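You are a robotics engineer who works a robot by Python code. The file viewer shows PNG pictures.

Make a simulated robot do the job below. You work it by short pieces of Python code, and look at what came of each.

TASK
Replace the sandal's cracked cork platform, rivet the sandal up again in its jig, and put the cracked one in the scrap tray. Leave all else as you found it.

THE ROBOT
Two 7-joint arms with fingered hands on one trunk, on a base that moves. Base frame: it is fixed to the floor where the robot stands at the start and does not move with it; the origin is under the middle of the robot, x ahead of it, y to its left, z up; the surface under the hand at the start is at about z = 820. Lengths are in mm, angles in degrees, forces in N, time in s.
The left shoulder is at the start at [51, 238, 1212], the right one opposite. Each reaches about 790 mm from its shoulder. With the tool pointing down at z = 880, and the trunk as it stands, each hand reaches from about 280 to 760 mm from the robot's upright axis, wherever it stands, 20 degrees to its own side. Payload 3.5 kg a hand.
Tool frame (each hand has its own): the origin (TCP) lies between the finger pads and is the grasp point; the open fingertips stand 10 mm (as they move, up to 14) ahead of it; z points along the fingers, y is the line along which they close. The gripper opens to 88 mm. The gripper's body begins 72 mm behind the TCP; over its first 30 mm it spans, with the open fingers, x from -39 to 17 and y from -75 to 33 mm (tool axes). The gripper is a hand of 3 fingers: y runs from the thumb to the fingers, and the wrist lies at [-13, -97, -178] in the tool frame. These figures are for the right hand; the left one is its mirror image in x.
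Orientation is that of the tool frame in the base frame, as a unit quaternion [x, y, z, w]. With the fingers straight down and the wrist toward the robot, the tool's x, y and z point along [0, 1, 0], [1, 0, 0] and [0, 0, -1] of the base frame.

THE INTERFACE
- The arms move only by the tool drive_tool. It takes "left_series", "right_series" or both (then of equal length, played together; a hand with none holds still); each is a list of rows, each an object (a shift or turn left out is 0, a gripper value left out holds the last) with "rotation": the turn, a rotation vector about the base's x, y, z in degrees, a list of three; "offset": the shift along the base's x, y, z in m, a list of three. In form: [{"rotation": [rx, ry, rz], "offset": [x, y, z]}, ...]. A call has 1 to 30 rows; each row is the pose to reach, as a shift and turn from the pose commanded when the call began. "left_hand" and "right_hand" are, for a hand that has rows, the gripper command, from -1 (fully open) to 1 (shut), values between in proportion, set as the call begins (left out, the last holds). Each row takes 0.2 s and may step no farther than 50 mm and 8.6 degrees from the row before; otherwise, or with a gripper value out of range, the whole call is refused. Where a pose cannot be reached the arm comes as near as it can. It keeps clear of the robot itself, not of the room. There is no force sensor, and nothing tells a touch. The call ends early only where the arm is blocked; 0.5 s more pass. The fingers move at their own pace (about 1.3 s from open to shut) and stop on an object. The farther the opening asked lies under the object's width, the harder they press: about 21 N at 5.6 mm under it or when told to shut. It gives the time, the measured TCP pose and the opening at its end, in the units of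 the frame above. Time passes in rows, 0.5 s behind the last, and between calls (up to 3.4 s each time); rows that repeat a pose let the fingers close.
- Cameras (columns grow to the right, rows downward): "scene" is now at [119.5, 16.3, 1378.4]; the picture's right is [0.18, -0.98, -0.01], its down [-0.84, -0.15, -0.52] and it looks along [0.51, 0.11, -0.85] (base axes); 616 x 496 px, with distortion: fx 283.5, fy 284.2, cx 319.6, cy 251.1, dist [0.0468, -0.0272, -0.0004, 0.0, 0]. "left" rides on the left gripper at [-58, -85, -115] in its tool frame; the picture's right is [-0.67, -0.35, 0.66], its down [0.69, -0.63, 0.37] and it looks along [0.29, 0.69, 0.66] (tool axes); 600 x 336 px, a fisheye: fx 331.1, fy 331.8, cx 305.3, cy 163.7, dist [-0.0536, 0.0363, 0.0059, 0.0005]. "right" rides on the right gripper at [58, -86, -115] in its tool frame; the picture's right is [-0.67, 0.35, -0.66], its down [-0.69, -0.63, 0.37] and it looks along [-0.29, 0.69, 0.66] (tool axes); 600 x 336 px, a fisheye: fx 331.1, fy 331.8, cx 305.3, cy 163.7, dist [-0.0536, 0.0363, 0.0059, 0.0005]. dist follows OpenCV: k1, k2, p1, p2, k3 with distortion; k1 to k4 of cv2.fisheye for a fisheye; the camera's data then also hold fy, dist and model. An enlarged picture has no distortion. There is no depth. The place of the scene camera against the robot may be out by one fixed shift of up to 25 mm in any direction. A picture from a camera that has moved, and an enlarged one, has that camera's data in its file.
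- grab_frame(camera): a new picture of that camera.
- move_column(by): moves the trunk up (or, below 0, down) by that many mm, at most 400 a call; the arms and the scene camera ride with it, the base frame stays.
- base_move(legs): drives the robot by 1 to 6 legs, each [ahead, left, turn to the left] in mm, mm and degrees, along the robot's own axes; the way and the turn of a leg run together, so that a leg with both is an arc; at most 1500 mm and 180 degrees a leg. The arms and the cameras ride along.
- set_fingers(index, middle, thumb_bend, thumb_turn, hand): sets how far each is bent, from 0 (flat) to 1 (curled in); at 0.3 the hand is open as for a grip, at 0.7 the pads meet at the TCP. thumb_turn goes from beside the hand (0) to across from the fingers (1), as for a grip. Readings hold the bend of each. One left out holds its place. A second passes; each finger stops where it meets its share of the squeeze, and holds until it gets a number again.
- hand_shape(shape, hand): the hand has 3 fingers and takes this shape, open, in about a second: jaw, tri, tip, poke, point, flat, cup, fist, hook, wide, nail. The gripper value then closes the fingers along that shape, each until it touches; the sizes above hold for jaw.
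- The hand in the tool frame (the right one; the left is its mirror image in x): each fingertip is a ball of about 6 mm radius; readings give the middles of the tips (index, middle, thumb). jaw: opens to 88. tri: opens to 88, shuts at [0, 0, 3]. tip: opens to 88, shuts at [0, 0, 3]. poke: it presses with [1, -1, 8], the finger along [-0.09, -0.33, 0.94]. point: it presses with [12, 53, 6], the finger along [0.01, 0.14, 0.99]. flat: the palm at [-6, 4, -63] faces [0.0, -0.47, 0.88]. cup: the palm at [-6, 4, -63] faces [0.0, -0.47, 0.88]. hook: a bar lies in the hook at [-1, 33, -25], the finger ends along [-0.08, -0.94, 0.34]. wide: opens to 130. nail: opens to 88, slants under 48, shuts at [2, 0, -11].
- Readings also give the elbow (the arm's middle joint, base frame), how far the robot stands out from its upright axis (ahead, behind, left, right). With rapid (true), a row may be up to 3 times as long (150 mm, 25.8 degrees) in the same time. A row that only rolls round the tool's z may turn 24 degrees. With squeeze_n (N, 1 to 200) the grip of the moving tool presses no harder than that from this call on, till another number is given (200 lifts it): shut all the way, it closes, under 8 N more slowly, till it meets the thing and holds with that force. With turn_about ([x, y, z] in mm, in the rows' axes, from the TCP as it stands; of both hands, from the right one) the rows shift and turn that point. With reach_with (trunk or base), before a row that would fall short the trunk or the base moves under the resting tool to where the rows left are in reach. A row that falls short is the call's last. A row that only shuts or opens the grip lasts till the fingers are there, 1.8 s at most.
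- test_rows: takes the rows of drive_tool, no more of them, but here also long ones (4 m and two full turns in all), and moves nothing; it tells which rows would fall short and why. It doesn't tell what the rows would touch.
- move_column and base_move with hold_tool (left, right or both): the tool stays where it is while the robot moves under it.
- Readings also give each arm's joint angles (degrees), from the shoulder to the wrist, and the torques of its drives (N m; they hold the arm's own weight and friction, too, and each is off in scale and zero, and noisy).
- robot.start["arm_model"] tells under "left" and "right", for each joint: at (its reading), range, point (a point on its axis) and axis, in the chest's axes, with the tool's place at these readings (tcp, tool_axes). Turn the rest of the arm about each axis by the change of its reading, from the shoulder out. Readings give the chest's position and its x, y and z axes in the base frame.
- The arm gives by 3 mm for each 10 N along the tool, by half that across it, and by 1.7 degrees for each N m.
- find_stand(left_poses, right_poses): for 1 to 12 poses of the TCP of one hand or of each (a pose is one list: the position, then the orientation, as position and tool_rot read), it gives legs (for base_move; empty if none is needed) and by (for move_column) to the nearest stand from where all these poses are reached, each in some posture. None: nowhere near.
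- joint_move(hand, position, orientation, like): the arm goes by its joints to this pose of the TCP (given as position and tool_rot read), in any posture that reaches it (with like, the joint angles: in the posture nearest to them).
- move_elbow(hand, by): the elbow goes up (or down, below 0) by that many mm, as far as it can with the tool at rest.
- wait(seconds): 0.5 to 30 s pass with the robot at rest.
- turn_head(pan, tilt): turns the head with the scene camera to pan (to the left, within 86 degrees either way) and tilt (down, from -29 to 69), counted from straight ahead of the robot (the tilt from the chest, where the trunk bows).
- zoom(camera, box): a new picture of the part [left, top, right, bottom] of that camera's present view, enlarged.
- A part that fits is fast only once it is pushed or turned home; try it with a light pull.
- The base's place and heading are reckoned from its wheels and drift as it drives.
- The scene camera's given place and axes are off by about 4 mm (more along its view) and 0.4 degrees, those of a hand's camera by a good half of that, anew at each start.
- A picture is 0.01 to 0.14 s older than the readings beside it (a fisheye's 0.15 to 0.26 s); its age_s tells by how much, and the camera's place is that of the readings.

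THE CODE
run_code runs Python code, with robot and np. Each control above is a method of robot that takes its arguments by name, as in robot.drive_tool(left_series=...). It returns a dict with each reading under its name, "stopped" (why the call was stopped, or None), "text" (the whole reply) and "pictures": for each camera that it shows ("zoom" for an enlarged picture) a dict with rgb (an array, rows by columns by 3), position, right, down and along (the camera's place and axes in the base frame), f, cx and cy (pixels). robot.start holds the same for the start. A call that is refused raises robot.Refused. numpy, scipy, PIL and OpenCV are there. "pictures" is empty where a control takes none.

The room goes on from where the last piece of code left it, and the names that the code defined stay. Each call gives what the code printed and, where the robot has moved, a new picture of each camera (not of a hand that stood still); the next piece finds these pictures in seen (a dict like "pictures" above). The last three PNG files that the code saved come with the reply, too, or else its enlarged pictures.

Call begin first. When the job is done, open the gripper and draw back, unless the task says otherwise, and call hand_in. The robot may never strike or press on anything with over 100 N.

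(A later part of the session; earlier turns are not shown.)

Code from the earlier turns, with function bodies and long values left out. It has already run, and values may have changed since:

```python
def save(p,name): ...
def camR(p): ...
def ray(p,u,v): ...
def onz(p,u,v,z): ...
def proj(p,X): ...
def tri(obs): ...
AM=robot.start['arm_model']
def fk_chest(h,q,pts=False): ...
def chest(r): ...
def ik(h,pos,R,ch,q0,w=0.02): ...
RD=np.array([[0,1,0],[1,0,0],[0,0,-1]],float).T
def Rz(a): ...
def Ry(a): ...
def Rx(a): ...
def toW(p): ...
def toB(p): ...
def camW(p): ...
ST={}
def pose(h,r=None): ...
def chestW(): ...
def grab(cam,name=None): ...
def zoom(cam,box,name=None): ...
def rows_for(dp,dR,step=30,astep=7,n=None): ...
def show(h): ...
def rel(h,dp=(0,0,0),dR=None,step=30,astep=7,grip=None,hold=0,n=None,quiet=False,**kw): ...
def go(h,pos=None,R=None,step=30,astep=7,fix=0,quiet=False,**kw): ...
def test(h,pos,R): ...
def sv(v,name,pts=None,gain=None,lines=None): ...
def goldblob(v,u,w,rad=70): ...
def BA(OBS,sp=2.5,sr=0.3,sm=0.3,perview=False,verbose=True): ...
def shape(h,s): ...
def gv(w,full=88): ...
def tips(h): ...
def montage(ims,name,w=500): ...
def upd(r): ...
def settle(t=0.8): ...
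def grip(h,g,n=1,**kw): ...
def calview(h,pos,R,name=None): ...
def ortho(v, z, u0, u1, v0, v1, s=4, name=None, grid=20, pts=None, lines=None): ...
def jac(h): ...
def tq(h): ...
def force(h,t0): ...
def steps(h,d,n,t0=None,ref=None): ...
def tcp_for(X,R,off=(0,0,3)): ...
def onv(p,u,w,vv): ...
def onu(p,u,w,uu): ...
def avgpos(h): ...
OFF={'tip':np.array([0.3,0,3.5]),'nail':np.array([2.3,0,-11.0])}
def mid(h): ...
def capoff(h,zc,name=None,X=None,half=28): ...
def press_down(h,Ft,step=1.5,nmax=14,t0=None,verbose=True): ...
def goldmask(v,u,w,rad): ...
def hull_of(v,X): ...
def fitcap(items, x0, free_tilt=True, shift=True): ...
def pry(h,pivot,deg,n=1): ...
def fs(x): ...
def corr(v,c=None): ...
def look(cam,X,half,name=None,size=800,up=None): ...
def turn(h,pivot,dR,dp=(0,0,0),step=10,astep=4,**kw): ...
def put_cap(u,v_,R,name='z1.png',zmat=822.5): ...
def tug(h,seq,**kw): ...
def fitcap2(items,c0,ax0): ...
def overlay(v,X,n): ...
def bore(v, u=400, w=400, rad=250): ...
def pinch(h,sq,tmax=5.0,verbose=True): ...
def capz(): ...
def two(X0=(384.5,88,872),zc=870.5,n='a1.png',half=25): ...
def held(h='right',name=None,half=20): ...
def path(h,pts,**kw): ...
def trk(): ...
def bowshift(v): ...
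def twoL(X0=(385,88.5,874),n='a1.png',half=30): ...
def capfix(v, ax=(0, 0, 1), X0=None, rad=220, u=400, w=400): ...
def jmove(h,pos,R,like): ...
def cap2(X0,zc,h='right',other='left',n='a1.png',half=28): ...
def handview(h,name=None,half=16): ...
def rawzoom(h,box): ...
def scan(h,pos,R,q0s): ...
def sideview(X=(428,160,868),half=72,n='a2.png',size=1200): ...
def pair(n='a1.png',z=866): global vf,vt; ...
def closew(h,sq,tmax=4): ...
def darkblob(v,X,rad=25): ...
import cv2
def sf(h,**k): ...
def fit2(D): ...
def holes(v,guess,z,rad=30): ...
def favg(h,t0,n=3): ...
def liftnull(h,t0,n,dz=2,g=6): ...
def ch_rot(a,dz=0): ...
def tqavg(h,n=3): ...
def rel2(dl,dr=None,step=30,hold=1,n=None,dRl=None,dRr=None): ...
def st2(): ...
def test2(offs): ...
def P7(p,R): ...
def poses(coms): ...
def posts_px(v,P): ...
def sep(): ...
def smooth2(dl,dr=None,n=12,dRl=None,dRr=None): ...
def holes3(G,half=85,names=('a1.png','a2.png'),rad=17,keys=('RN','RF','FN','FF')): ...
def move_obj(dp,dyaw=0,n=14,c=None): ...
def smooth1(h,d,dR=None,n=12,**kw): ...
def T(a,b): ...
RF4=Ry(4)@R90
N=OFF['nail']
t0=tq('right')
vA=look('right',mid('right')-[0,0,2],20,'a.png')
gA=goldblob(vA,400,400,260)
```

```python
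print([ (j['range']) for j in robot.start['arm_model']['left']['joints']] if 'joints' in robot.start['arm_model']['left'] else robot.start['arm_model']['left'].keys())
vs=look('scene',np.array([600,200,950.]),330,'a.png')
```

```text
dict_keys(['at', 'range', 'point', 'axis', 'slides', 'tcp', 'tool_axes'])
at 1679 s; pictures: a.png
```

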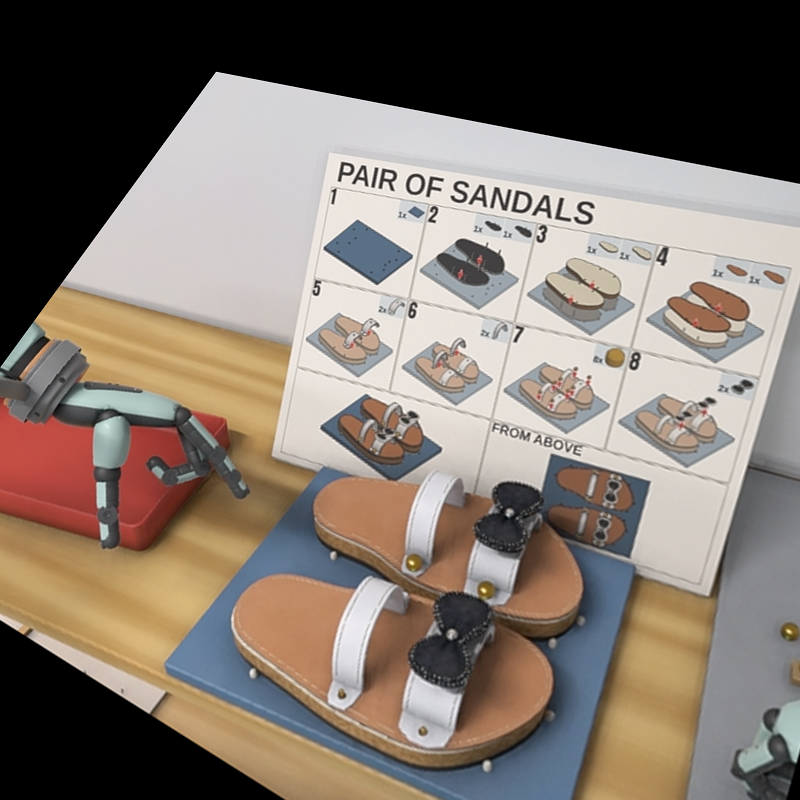

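```python
camL=np.array([-58,-85,-115.]); cr=np.array([-0.67,-0.35,0.66]); cd=np.array([0.69,-0.63,0.37]); ca=np.array([0.29,0.69,0.66])
def pixL(C,R,X):
    d=R.T@(np.array(X,float)-C); x,y,z=d@cr,d@cd,d@ca; r=np.hypot(x,y); th=np.arctan2(r,z)
    return np.array([305.3+331*th*x/r,163.7+331*th*y/r])
ch=chestW(); q0=np.array(ST['left_joints'] if 'left_joints' in ST else [-19.7,78.6,11.4,100.9,147.6,-66.4,-6.9])
lo,hi=np.array(AM['left']['range']).T; print(lo,hi,q0)
pts=np.array([[0,55,5],[0,-55,5],[0,62,-40],[24,0,-60],[-20,0,-60],[39,-75,-100],[-17,-75,-100],[39,33,-100],[-17,33,-100],[13,-97,-178],[-70,-85,-115]])
res=[]
for C in ([560,340,1040],[560,380,1060],[545,330,1020],[570,360,1080],[540,300,1040]):
  C=np.array(C,float)
  for yaw in range(-90,11,15):
    for rx in (-50,-35,-20,-5):
      for ry in (-30,-15,0,15):
        R=Rz(yaw)@Ry(ry)@Rx(rx)@RD; p=C-R@camL
        P=pts@R.T+p
        if P[:,0].max()>600 or P[:,2].min()<900 or P[:,1].min()<235: continue
        pp=[pixL(C,R,X) for X in ([475,145,875],[477,85,875])]
        if not all((360<a[0]<540 and 40<a[1]<210) or (250<a[0]<540 and 40<a[1]<110) for a in pp): continue
        q,e,ea,PP=ik('left',p,R,ch,q0)
        if e>1 or ea>1: continue
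        res.append((min((q-lo).min(),(hi-q).min()),C,yaw,rx,ry,p.round(),np.round(pp[1]),q.round(),np.abs(q-q0).max().round()))
res.sort(key=lambda r:-r[0])
for r in res[:20]: print(r)
```

```text
[ -66.  -23. -147.    2. -164. -164. -172.] [170. 147. 147. 144. 164. 164. 172.] [-19.7  78.6  11.4 100.9 147.6 -66.4  -6.9]
at 1679 s; pictures: none, as the robot has not moved
```

```python
res=[]; cnt=[0,0,0]
for C in ([530,340,1040],[545,380,1060],[520,300,1020],[550,400,1080],[530,300,1060],[560,440,1080]):
  C=np.array(C,float)
  for yaw in range(-90,31,15):
    for rx in (-65,-50,-35,-20,-5):
      for ry in (-45,-30,-15,0,15):
        R=Rz(yaw)@Ry(ry)@Rx(rx)@RD; p=C-R@camL
        P=pts@R.T+p
        ub=600+np.maximum(P[:,2]-850,0)*0.15+ (P[:,1]>400)*60
        if (P[:,0]>ub).any() or P[:,2].min()<895 or P[:,1].min()<225: continue
        cnt[0]+=1
        pp=[pixL(C,R,X) for X in ([475,145,875],[477,85,875])]
        if not all((360<a[0]<560 and 30<a[1]<230) or (200<a[0]<560 and 30<a[1]<100) for a in pp): continue
        cnt[1]+=1
        q,e,ea,PP=ik('left',p,R,ch,q0)
        if e>1 or ea>1: continue
        res.append((round(min((q-lo).min(),(hi-q).min())),C,yaw,rx,ry,p.round(),np.round(pp[1]),q.round(),np.abs(q-q0).max().round()))
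res.sort(key=lambda r:r[-1]); print(cnt,len(res))
for r in res[:25]: print(r)
```

```text
[81, 4, 0] 0
at 1679 s; pictures: none, as the robot has not moved
```

```python
FF=np.array([476.9,85.0,872.8]); RFp=np.array([475.0,145.3,872.8])
refFF=look('left',FF,22,'a.png')
p,R=pose('right')
smooth1('right',[0,0,90],n=8)
tgt=tcp_for(FF+[1,2,6.5+22],RF4,N); print(tgt)
p,R=pose('right')
smooth1('right',[tgt[0]+3-p[0],tgt[1]-p[1],5],dR=RF4@R.T,n=16)
ok,g,v=held('right')
vr=look('right',FF+[0,0,20],50,'b.png')
vl=look('left',FF+[0,0,30],60,'c.png')
```

```text
right pos [ 446.2 -138.9  927.2] rot [ 3.4  2.9 90.2] w 8.9 elbow [ 235. -398. 1068.] q [65.7, 32.2, -49.2, 83.2, 123.8, -94.2, -21.7] chestz 1175.8 stopped None
[479.43  87.   890.17]
right pos [483.2  88.2 931.4] rot [ 3.   2.9 89.7] w 8.9 elbow [ 289. -206. 1112.] q [84.2, -2.0, -57.8, 48.6, 116.3, -80.6, -23.4] chestz 1175.1 stopped None
held? gap 23.2 w 8.9 blob [408. 446. 254.] dia 12.6
at 1693 s; pictures: scene, right, a.png, b.png, c.png
```

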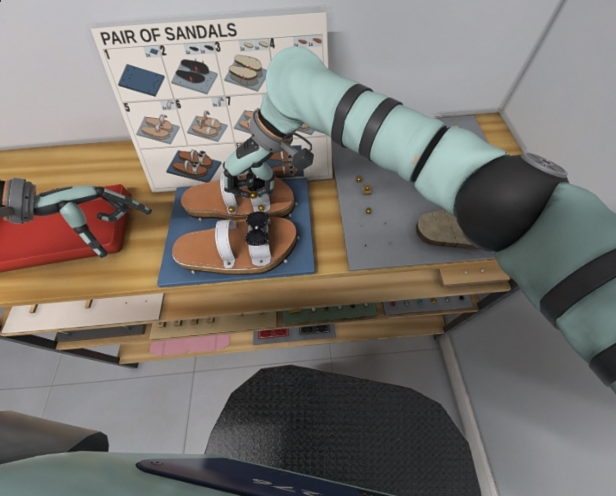

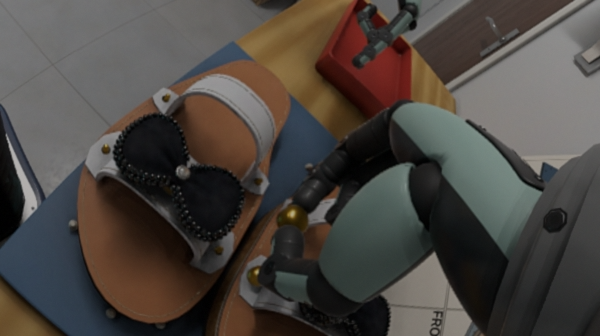

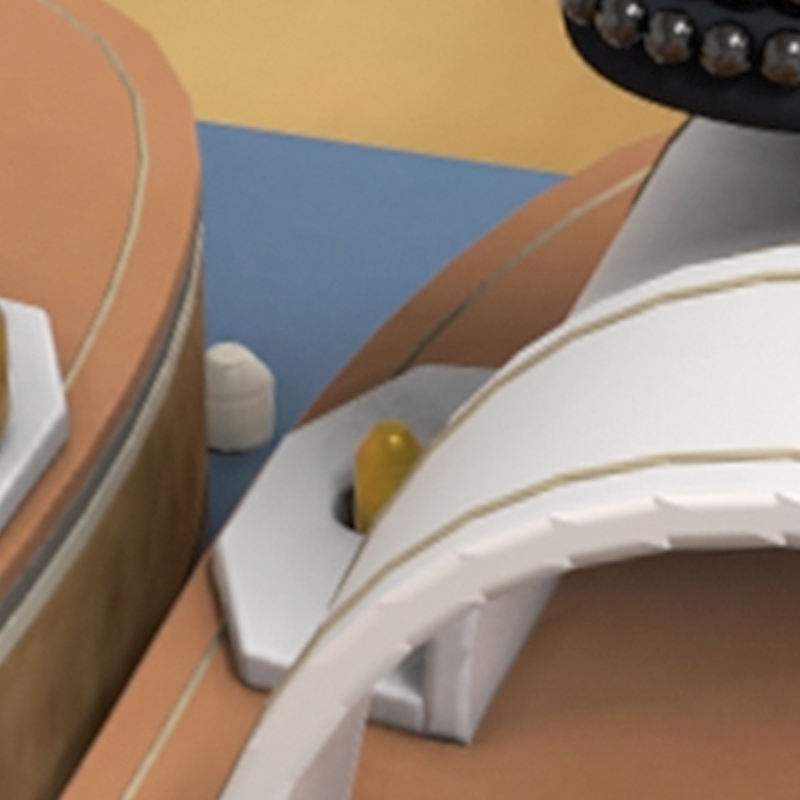

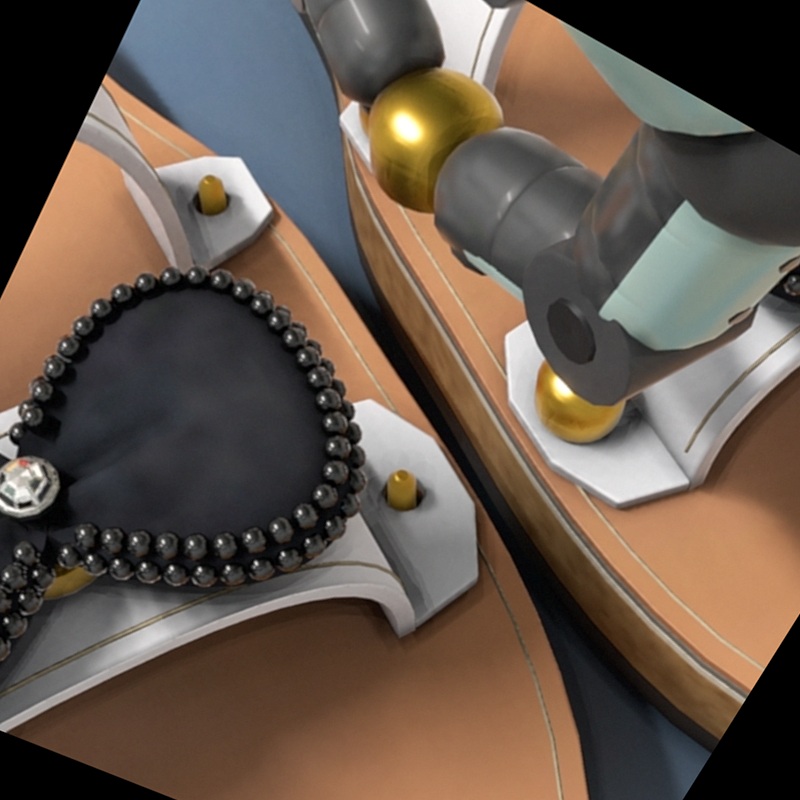

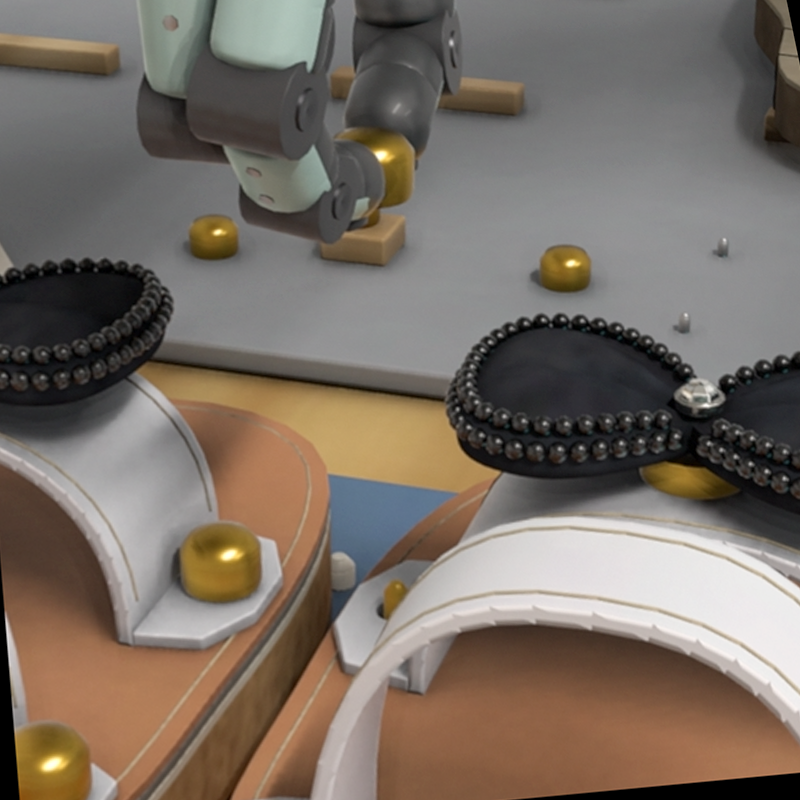

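```python
print('post',T((402,475),(397,584)))
print('RF post R',onz(vr,211,180,872.8))
Xc,e=T((436,140),(369,168)); print('cap',Xc,e, Xc-mid('right'))
p,R=pose('right'); print('cap in tool',R.T@(Xc-p))
print(onz(refFF,390,427,872.8))
```

```text
post (array([477.42,  85.38, 870.82]), array([0.12, 0.12]))
RF post R [474.96 143.68 872.8 ]
cap [481.29  85.29 939.26] [0.04 0.04] [-0.34 -2.9  -3.27]
cap in tool [ 2.41 -2.91 -7.72]
[476.52  87.98 872.8 ]
at 1693 s; pictures: none, as the robot has not moved
```

```python
smooth1('right',[-3.4,0.1,-51.5],n=10)
def pair(X,half=24):
    global vr,vl
    vr=look('right',np.array(X,float),half,'a.png'); vl=look('left',np.array(X,float),half,'b.png')
pair(FF+[0,0,8])
```

```text
right pos [476.8  86.8 879.5] rot [ 3.1  3.  89.8] w 8.9 elbow [ 292. -200. 1116.] q [87.5, -1.6, -77.6, 44.7, 131.0, -66.0, -35.1] chestz 1176.1 stopped None
at 1701 s; pictures: scene, right, a.png, b.png
```

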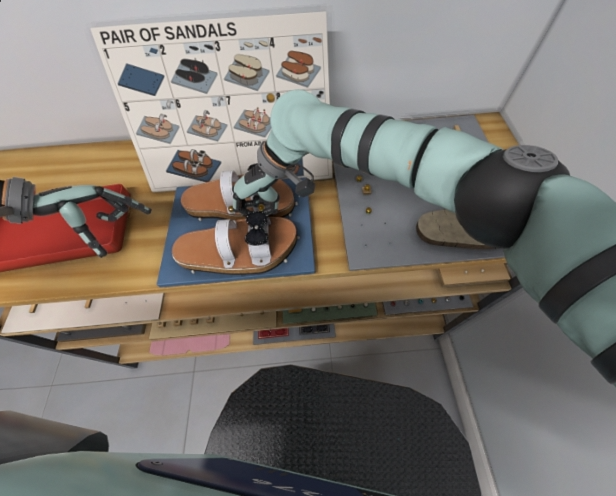

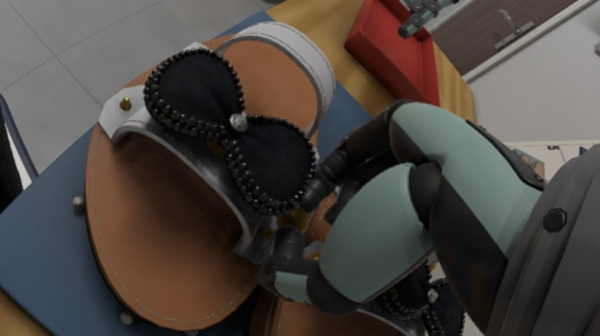

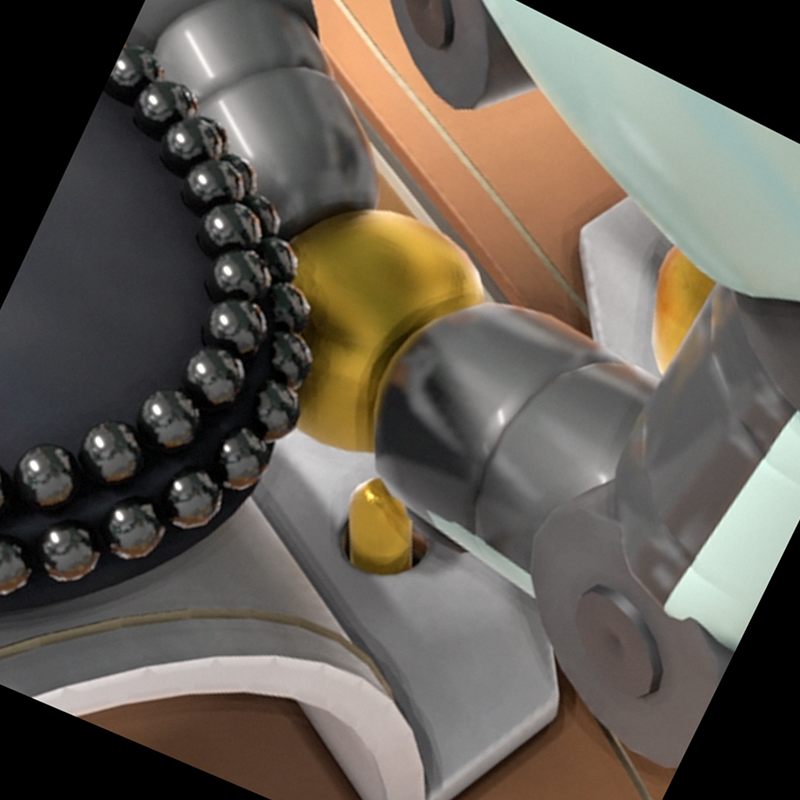

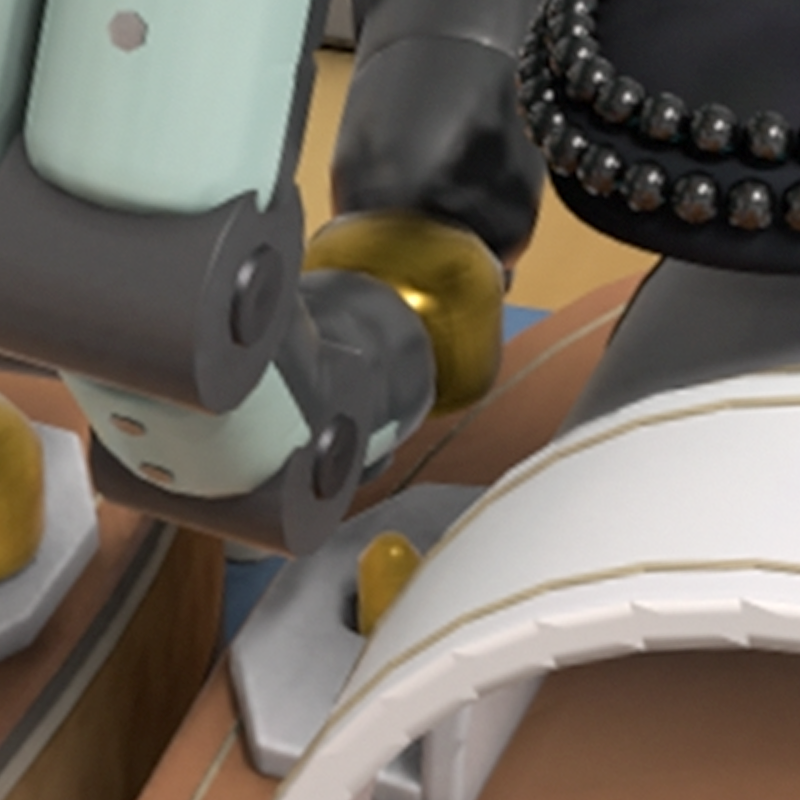

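```python
print('post',T((375,487),(391,538)))
Xc,e=T((373,330),(393.5,317)); print('cap',Xc,e, Xc-mid('right'))
p,R=pose('right'); print('cap in tool',R.T@(Xc-p))
def capsil(v,Xb,r=6.5,h=10.0,rt=3.5):
    P=[]
    a=np.linspace(0,2*np.pi,48)
    prof=[(r-0.4,0),(r,0.5),(r,h-rt)]+[(r-rt+rt*np.cos(t),h-rt+rt*np.sin(t)) for t in np.linspace(0,np.pi/2,6)]
    for rr,z in prof: P+= [Xb+np.array([rr*np.cos(t),rr*np.sin(t),z]) for t in a]
    uv=np.array([proj(v,x)[0] for x in P],np.float32)
    return cv2.convexHull(uv)[:,0]
def over(vs,Xb,name='c.png',**kw):
    ims=[]
    for v in vs:
        sv(v,'t.png'); im=cv2.imread('t.png')
        cv2.polylines(im,[np.round(capsil(v,np.array(Xb,float),**kw)).astype(np.int32)],True,(0,255,0),1)
        ims.append(im)
    cv2.imwrite(name,np.hstack(ims))
over([vr,vl],Xc-[0,0,4.6])
```

```text
post (array([476.46,  86.35, 871.58]), array([0.63, 0.63]))
cap [476.37  86.32 886.86] [0.53 0.53] [ 1.08 -0.59 -3.97]
cap in tool [ 0.95 -0.59 -7.11]
at 1701 s; pictures: t.png, c.png
```

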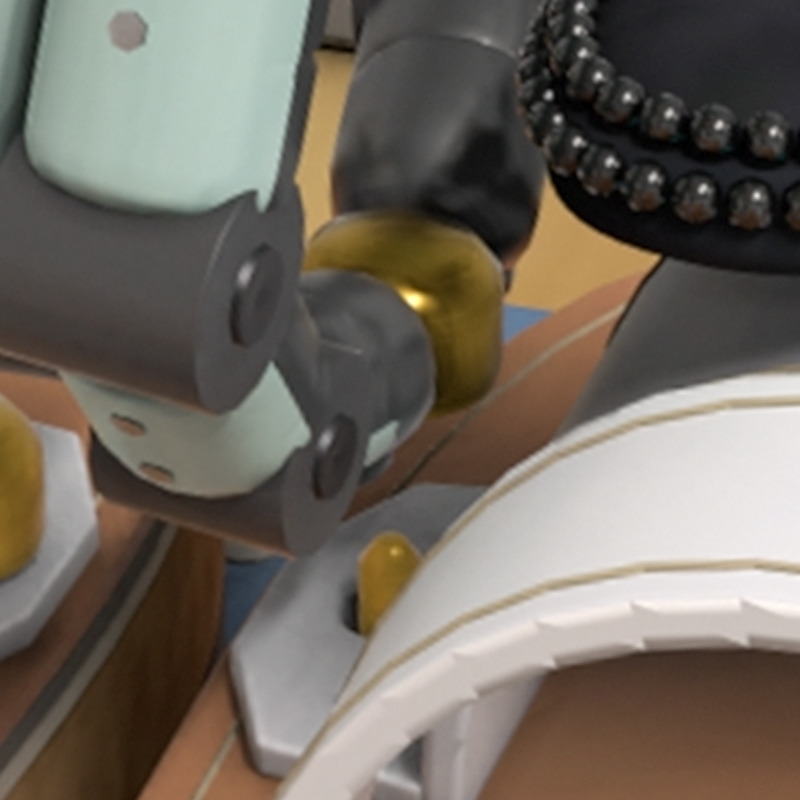

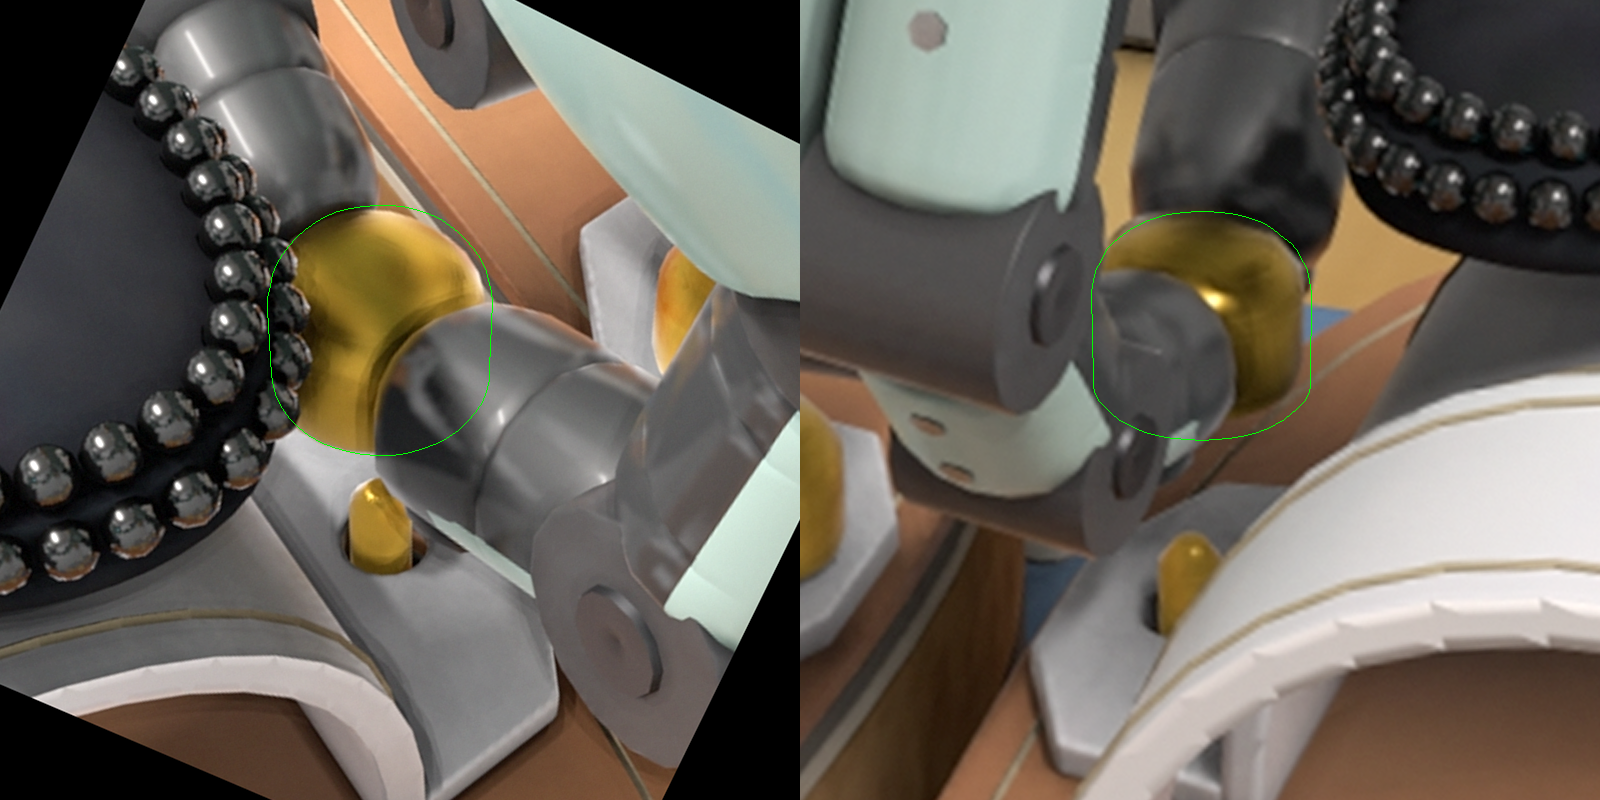

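```python
from scipy.optimize import least_squares
def gray(v):
    g=np.asarray(v['rgb']).astype(np.float32)
    return cv2.GaussianBlur(g,(0,0),1.5)
def tmatch(v0,px,v1,guess,r=55,s=70):
    a=gray(v0); b=gray(v1); x,y=int(round(px[0])),int(round(px[1]))
    x0,x1,y0,y1=max(x-r,0),min(x+r,800),max(y-r,0),min(y+r,800)
    t=a[y0:y1,x0:x1]; gx,gy=int(round(guess[0])),int(round(guess[1]))
    X0,X1,Y0,Y1=max(gx-(x-x0)-s,0),min(gx+(x1-x)+s,800),max(gy-(y-y0)-s,0),min(gy+(y1-y)+s,800)
    m=cv2.matchTemplate(b[Y0:Y1,X0:X1],t,cv2.TM_CCOEFF_NORMED); _,sc,_,loc=cv2.minMaxLoc(m)
    return np.array([X0+loc[0]+(x-x0)+px[0]-x,Y0+loc[1]+(y-y0)+px[1]-y]),sc
TR={}
def ref_set(X,half,Apx,Az,Brpx,Blpx,cap,post):
    p,R=pose('right')
    TR.update(X=np.array(X,float),half=half,vr=vr,vl=vl,A=onz(vr,*Apx,Az),Apx=np.array(Apx,float),Br=np.array(Brpx,float),Bl=np.array(Blpx,float),cap=np.array(cap),d0=np.array(cap)-np.array(post),p=p,Xt=R.T@(np.array(X,float)-p))
def track(name='c.png'):
    global vr,vl
    settle(); p,R=pose('right'); dg=p-TR['p']
    vr=look('right',p+R@TR['Xt'],TR['half']); vl=look('left',TR['X'],TR['half'])
    fr=lambda d: proj(TR['vr'],TR['A']-d)[0]-proj(TR['vr'],TR['A'])[0]
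    fl=lambda d: proj(TR['vl'],TR['cap']+d)[0]-proj(TR['vl'],TR['cap'])[0]
    b,s1=tmatch(TR['vr'],TR['Br'],vr,TR['Br'],s=40)
    a,s2=tmatch(TR['vr'],TR['Apx'],vr,TR['Apx']+fr(dg),r=45,s=55)
    l,s3=tmatch(TR['vl'],TR['Bl'],vl,TR['Bl']+fl(dg),s=55)
    sr=(a-TR['Apx'])-(b-TR['Br']); sl=l-TR['Bl']
    s=least_squares(lambda d:np.r_[fr(d)-sr,fl(d)-sl],dg)
    off=TR['d0']+s.x
    print('track: cap centre - tip',off.round(2),'bottom gap',round(off[2]-4.6,2),'res px',s.fun.round(1),'scores',np.round([s1,s2,s3],2),'reading d',dg.round(1),'vis d',s.x.round(2))
    ims=[]
    for v,pp in ((vr,[a,b]),(vl,[l])):
        sv(v,'t.jpg'); im=cv2.imread('t.jpg')
        for q in pp: cv2.drawMarker(im,tuple(int(x) for x in q),(0,255,0),cv2.MARKER_CROSS,14,1)
        ims.append(im)
    cv2.imwrite(name,np.hstack(ims))
    return off
ref_set(FF+[0,0,8],24,(415,745),867.1,(440,330),(335,440),[476.37,86.32,886.86],[476.46,86.35,871.58])
smooth1('right',[0,0,-8.3],n=6)
off=track()
```

```text
right pos [479.9  88.7 872.9] rot [ 3.1  3.  89.8] w 8.9 elbow [ 290. -192. 1115.] q [88.0, -2.8, -80.1, 42.0, 134.2, -64.9, -37.9] chestz 1176.5 stopped None
track: cap centre - tip [1.48 1.13 7.32] bottom gap 2.72 res px [ 0.5 -0.4 -0.6 -0.3] scores [0.68 0.98 0.95] reading d [ 3.2  1.7 -6.7] vis d [ 1.57  1.16 -7.96]
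at 1708 s; pictures: scene, right, c.png
```

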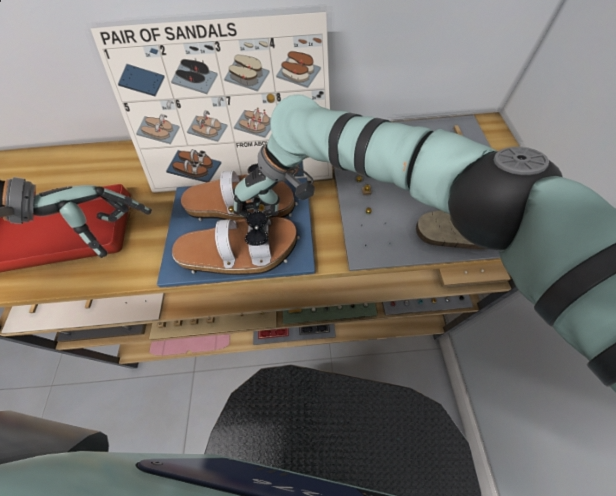

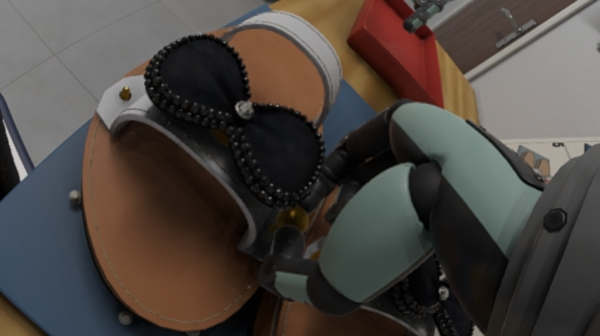

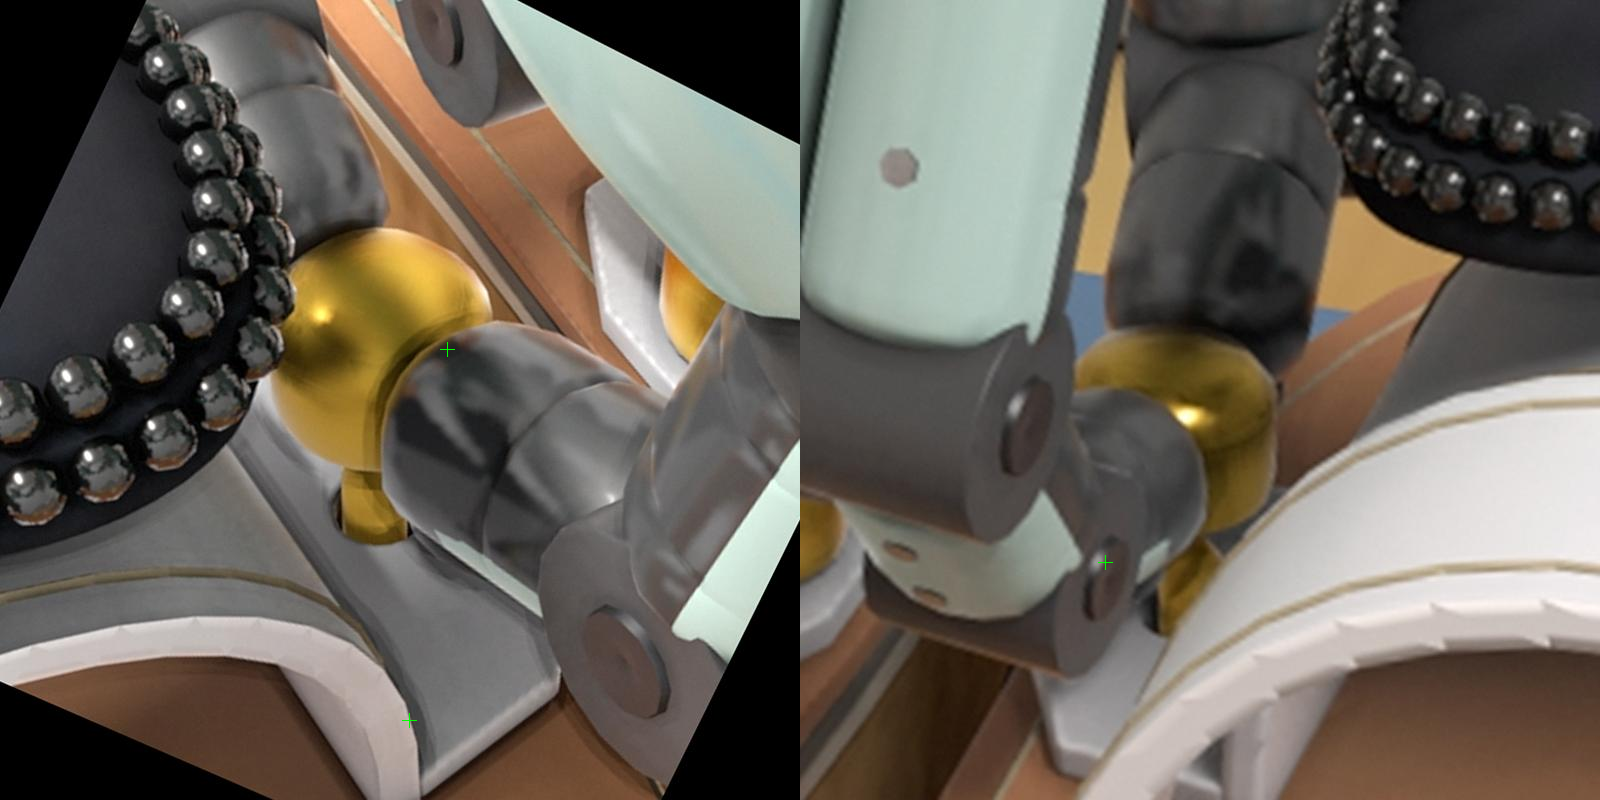

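```python
for i in range(4):
    c=-off[:2]*0.7; dz=-max(off[2]-4.6-1.6,0)*0.7
    rel('right',[c[0],c[1],dz],n=2,quiet=True); print('cmd',c.round(2),round(dz,2))
    off=track()
    if np.hypot(*off[:2])<0.5: break
```

```text
cmd [-1.04 -0.79] -0.79
track: cap centre - tip [-0.4  -0.21  6.74] bottom gap 2.14 res px [ 1.4 -1.2 -1.8 -0.8] scores [0.68 0.96 0.9 ] reading d [ 1.3  0.8 -7.4] vis d [-0.31 -0.18 -8.54]
at 1715 s; pictures: scene, c.png
```

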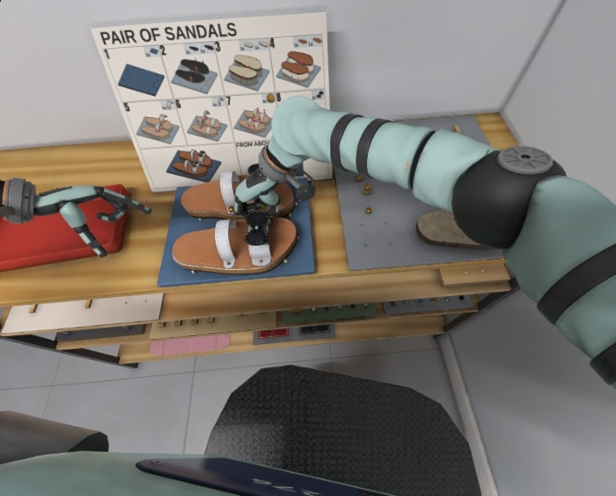

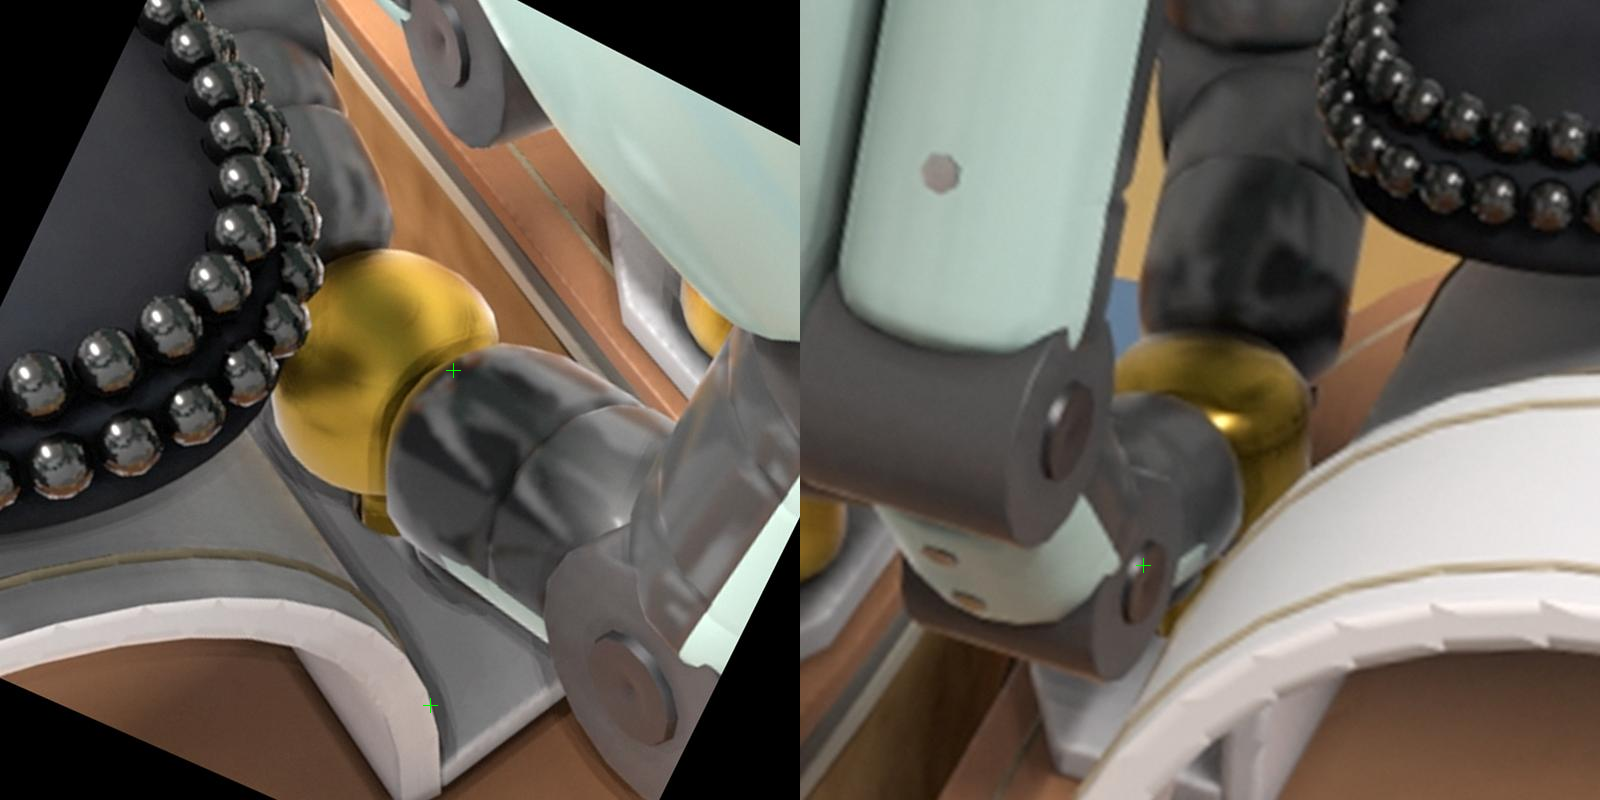

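```python
t0=tq('right')
rel('right',[0.25,0.15,-4],n=4,quiet=True); print(force('right',t0).round(1), ST['right_fingertips'])
off=track()
```

```text
[-0.3 -0.8  1.5] [[2.6, 9.0, -10.3], [-7.2, -3.5, -43.0], [1.9, -14.1, -11.8]]
track: cap centre - tip [-0.5  -0.48  2.02] bottom gap -2.58 res px [-0.1  0.1  0.2  0.1] scores [0.67 0.94 0.61] reading d [  0.5   0.8 -12.2] vis d [ -0.41  -0.45 -13.26]
at 1722 s; pictures: scene, right, c.png
```

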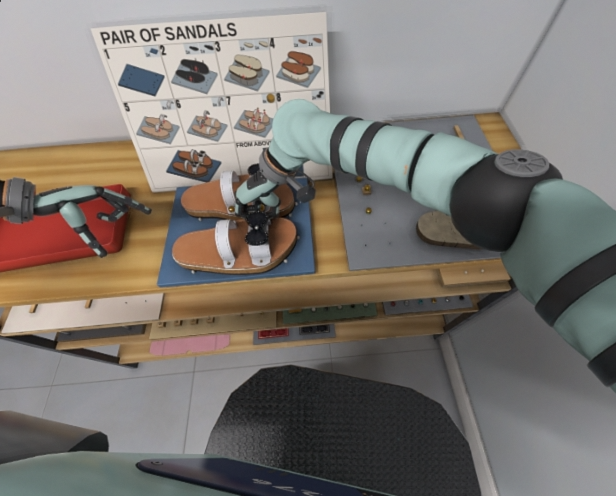

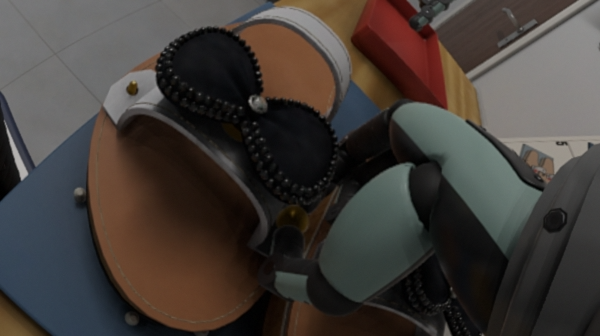

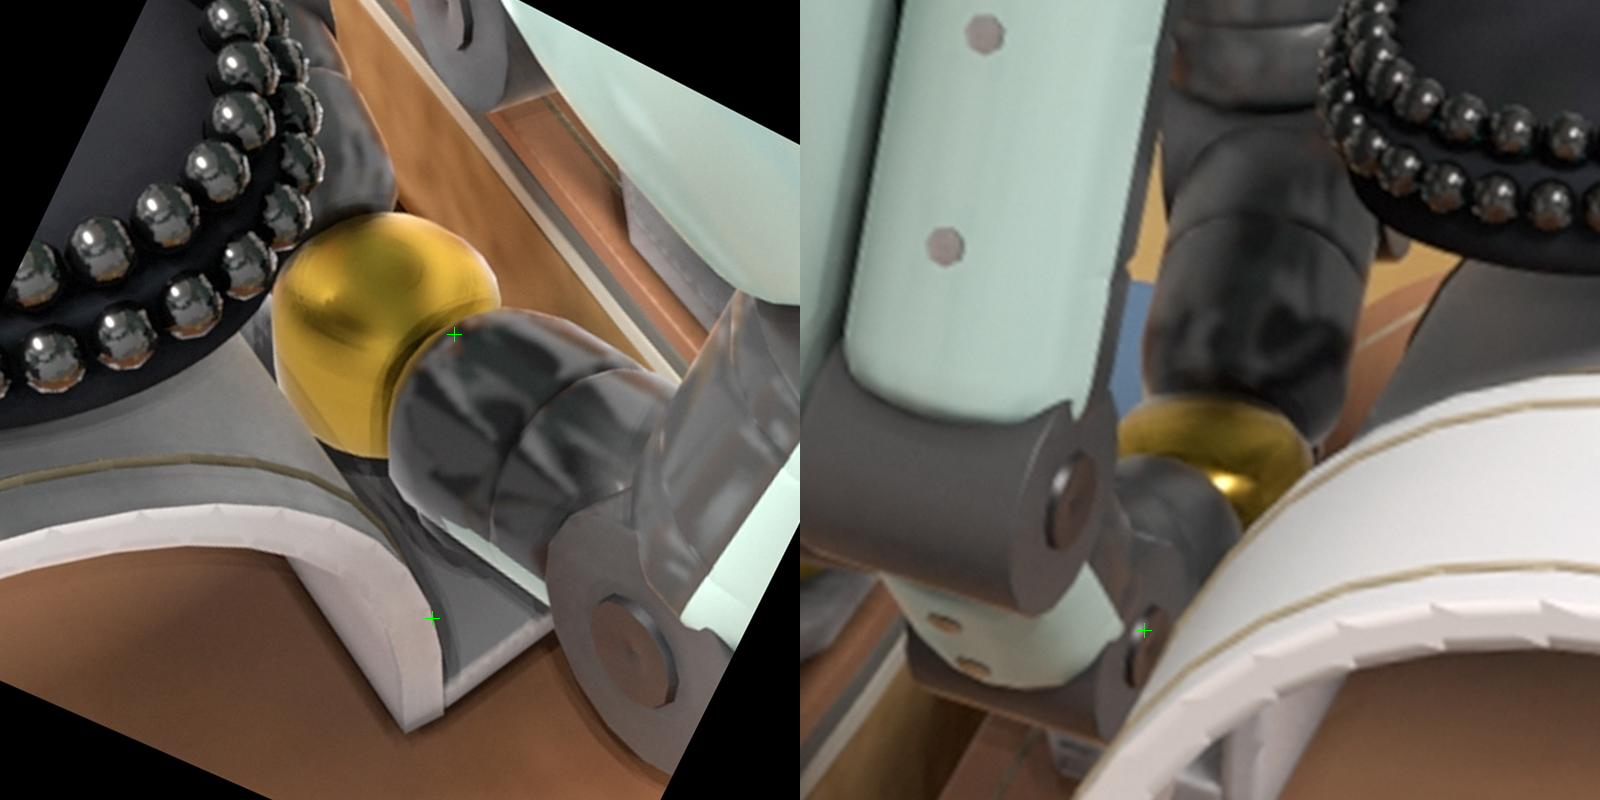

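```python
rel('right',[0.3,0.3,-1.8],n=3,quiet=True); print(force('right',t0).round(1), ST['right_fingertips'])
off=track('a.png')
grip('right',gv(24),n=3,squeeze_n=5)
rel('right',[0.5,0,14],step=4,quiet=True)
pair(FF+[0,0,4])
over([vr,vl],[476.5,86.3,866.5])
```

```text
[ 0.3 -0.2  0.5] [[2.6, 9.0, -10.3], [-7.2, -3.5, -43.0], [1.9, -14.1, -11.8]]
track: cap centre - tip [-0.17 -0.21  0.59] bottom gap -4.01 res px [-4.5  3.8  5.8  2.7] scores [0.66 0.93 0.53] reading d [  1.5   1.1 -14.8] vis d [ -0.08  -0.18 -14.69]
grip 0.455 w 24.0 [0.7, 0.93, 0.5, 1.0] [[2.2, 18.4, -9.9], [-8.2, -2.0, -40.4], [0.9, -19.2, -12.1]] [478.3  88.  864.9]
at 1737 s; pictures: scene, right, b.png, t.png, c.png
```

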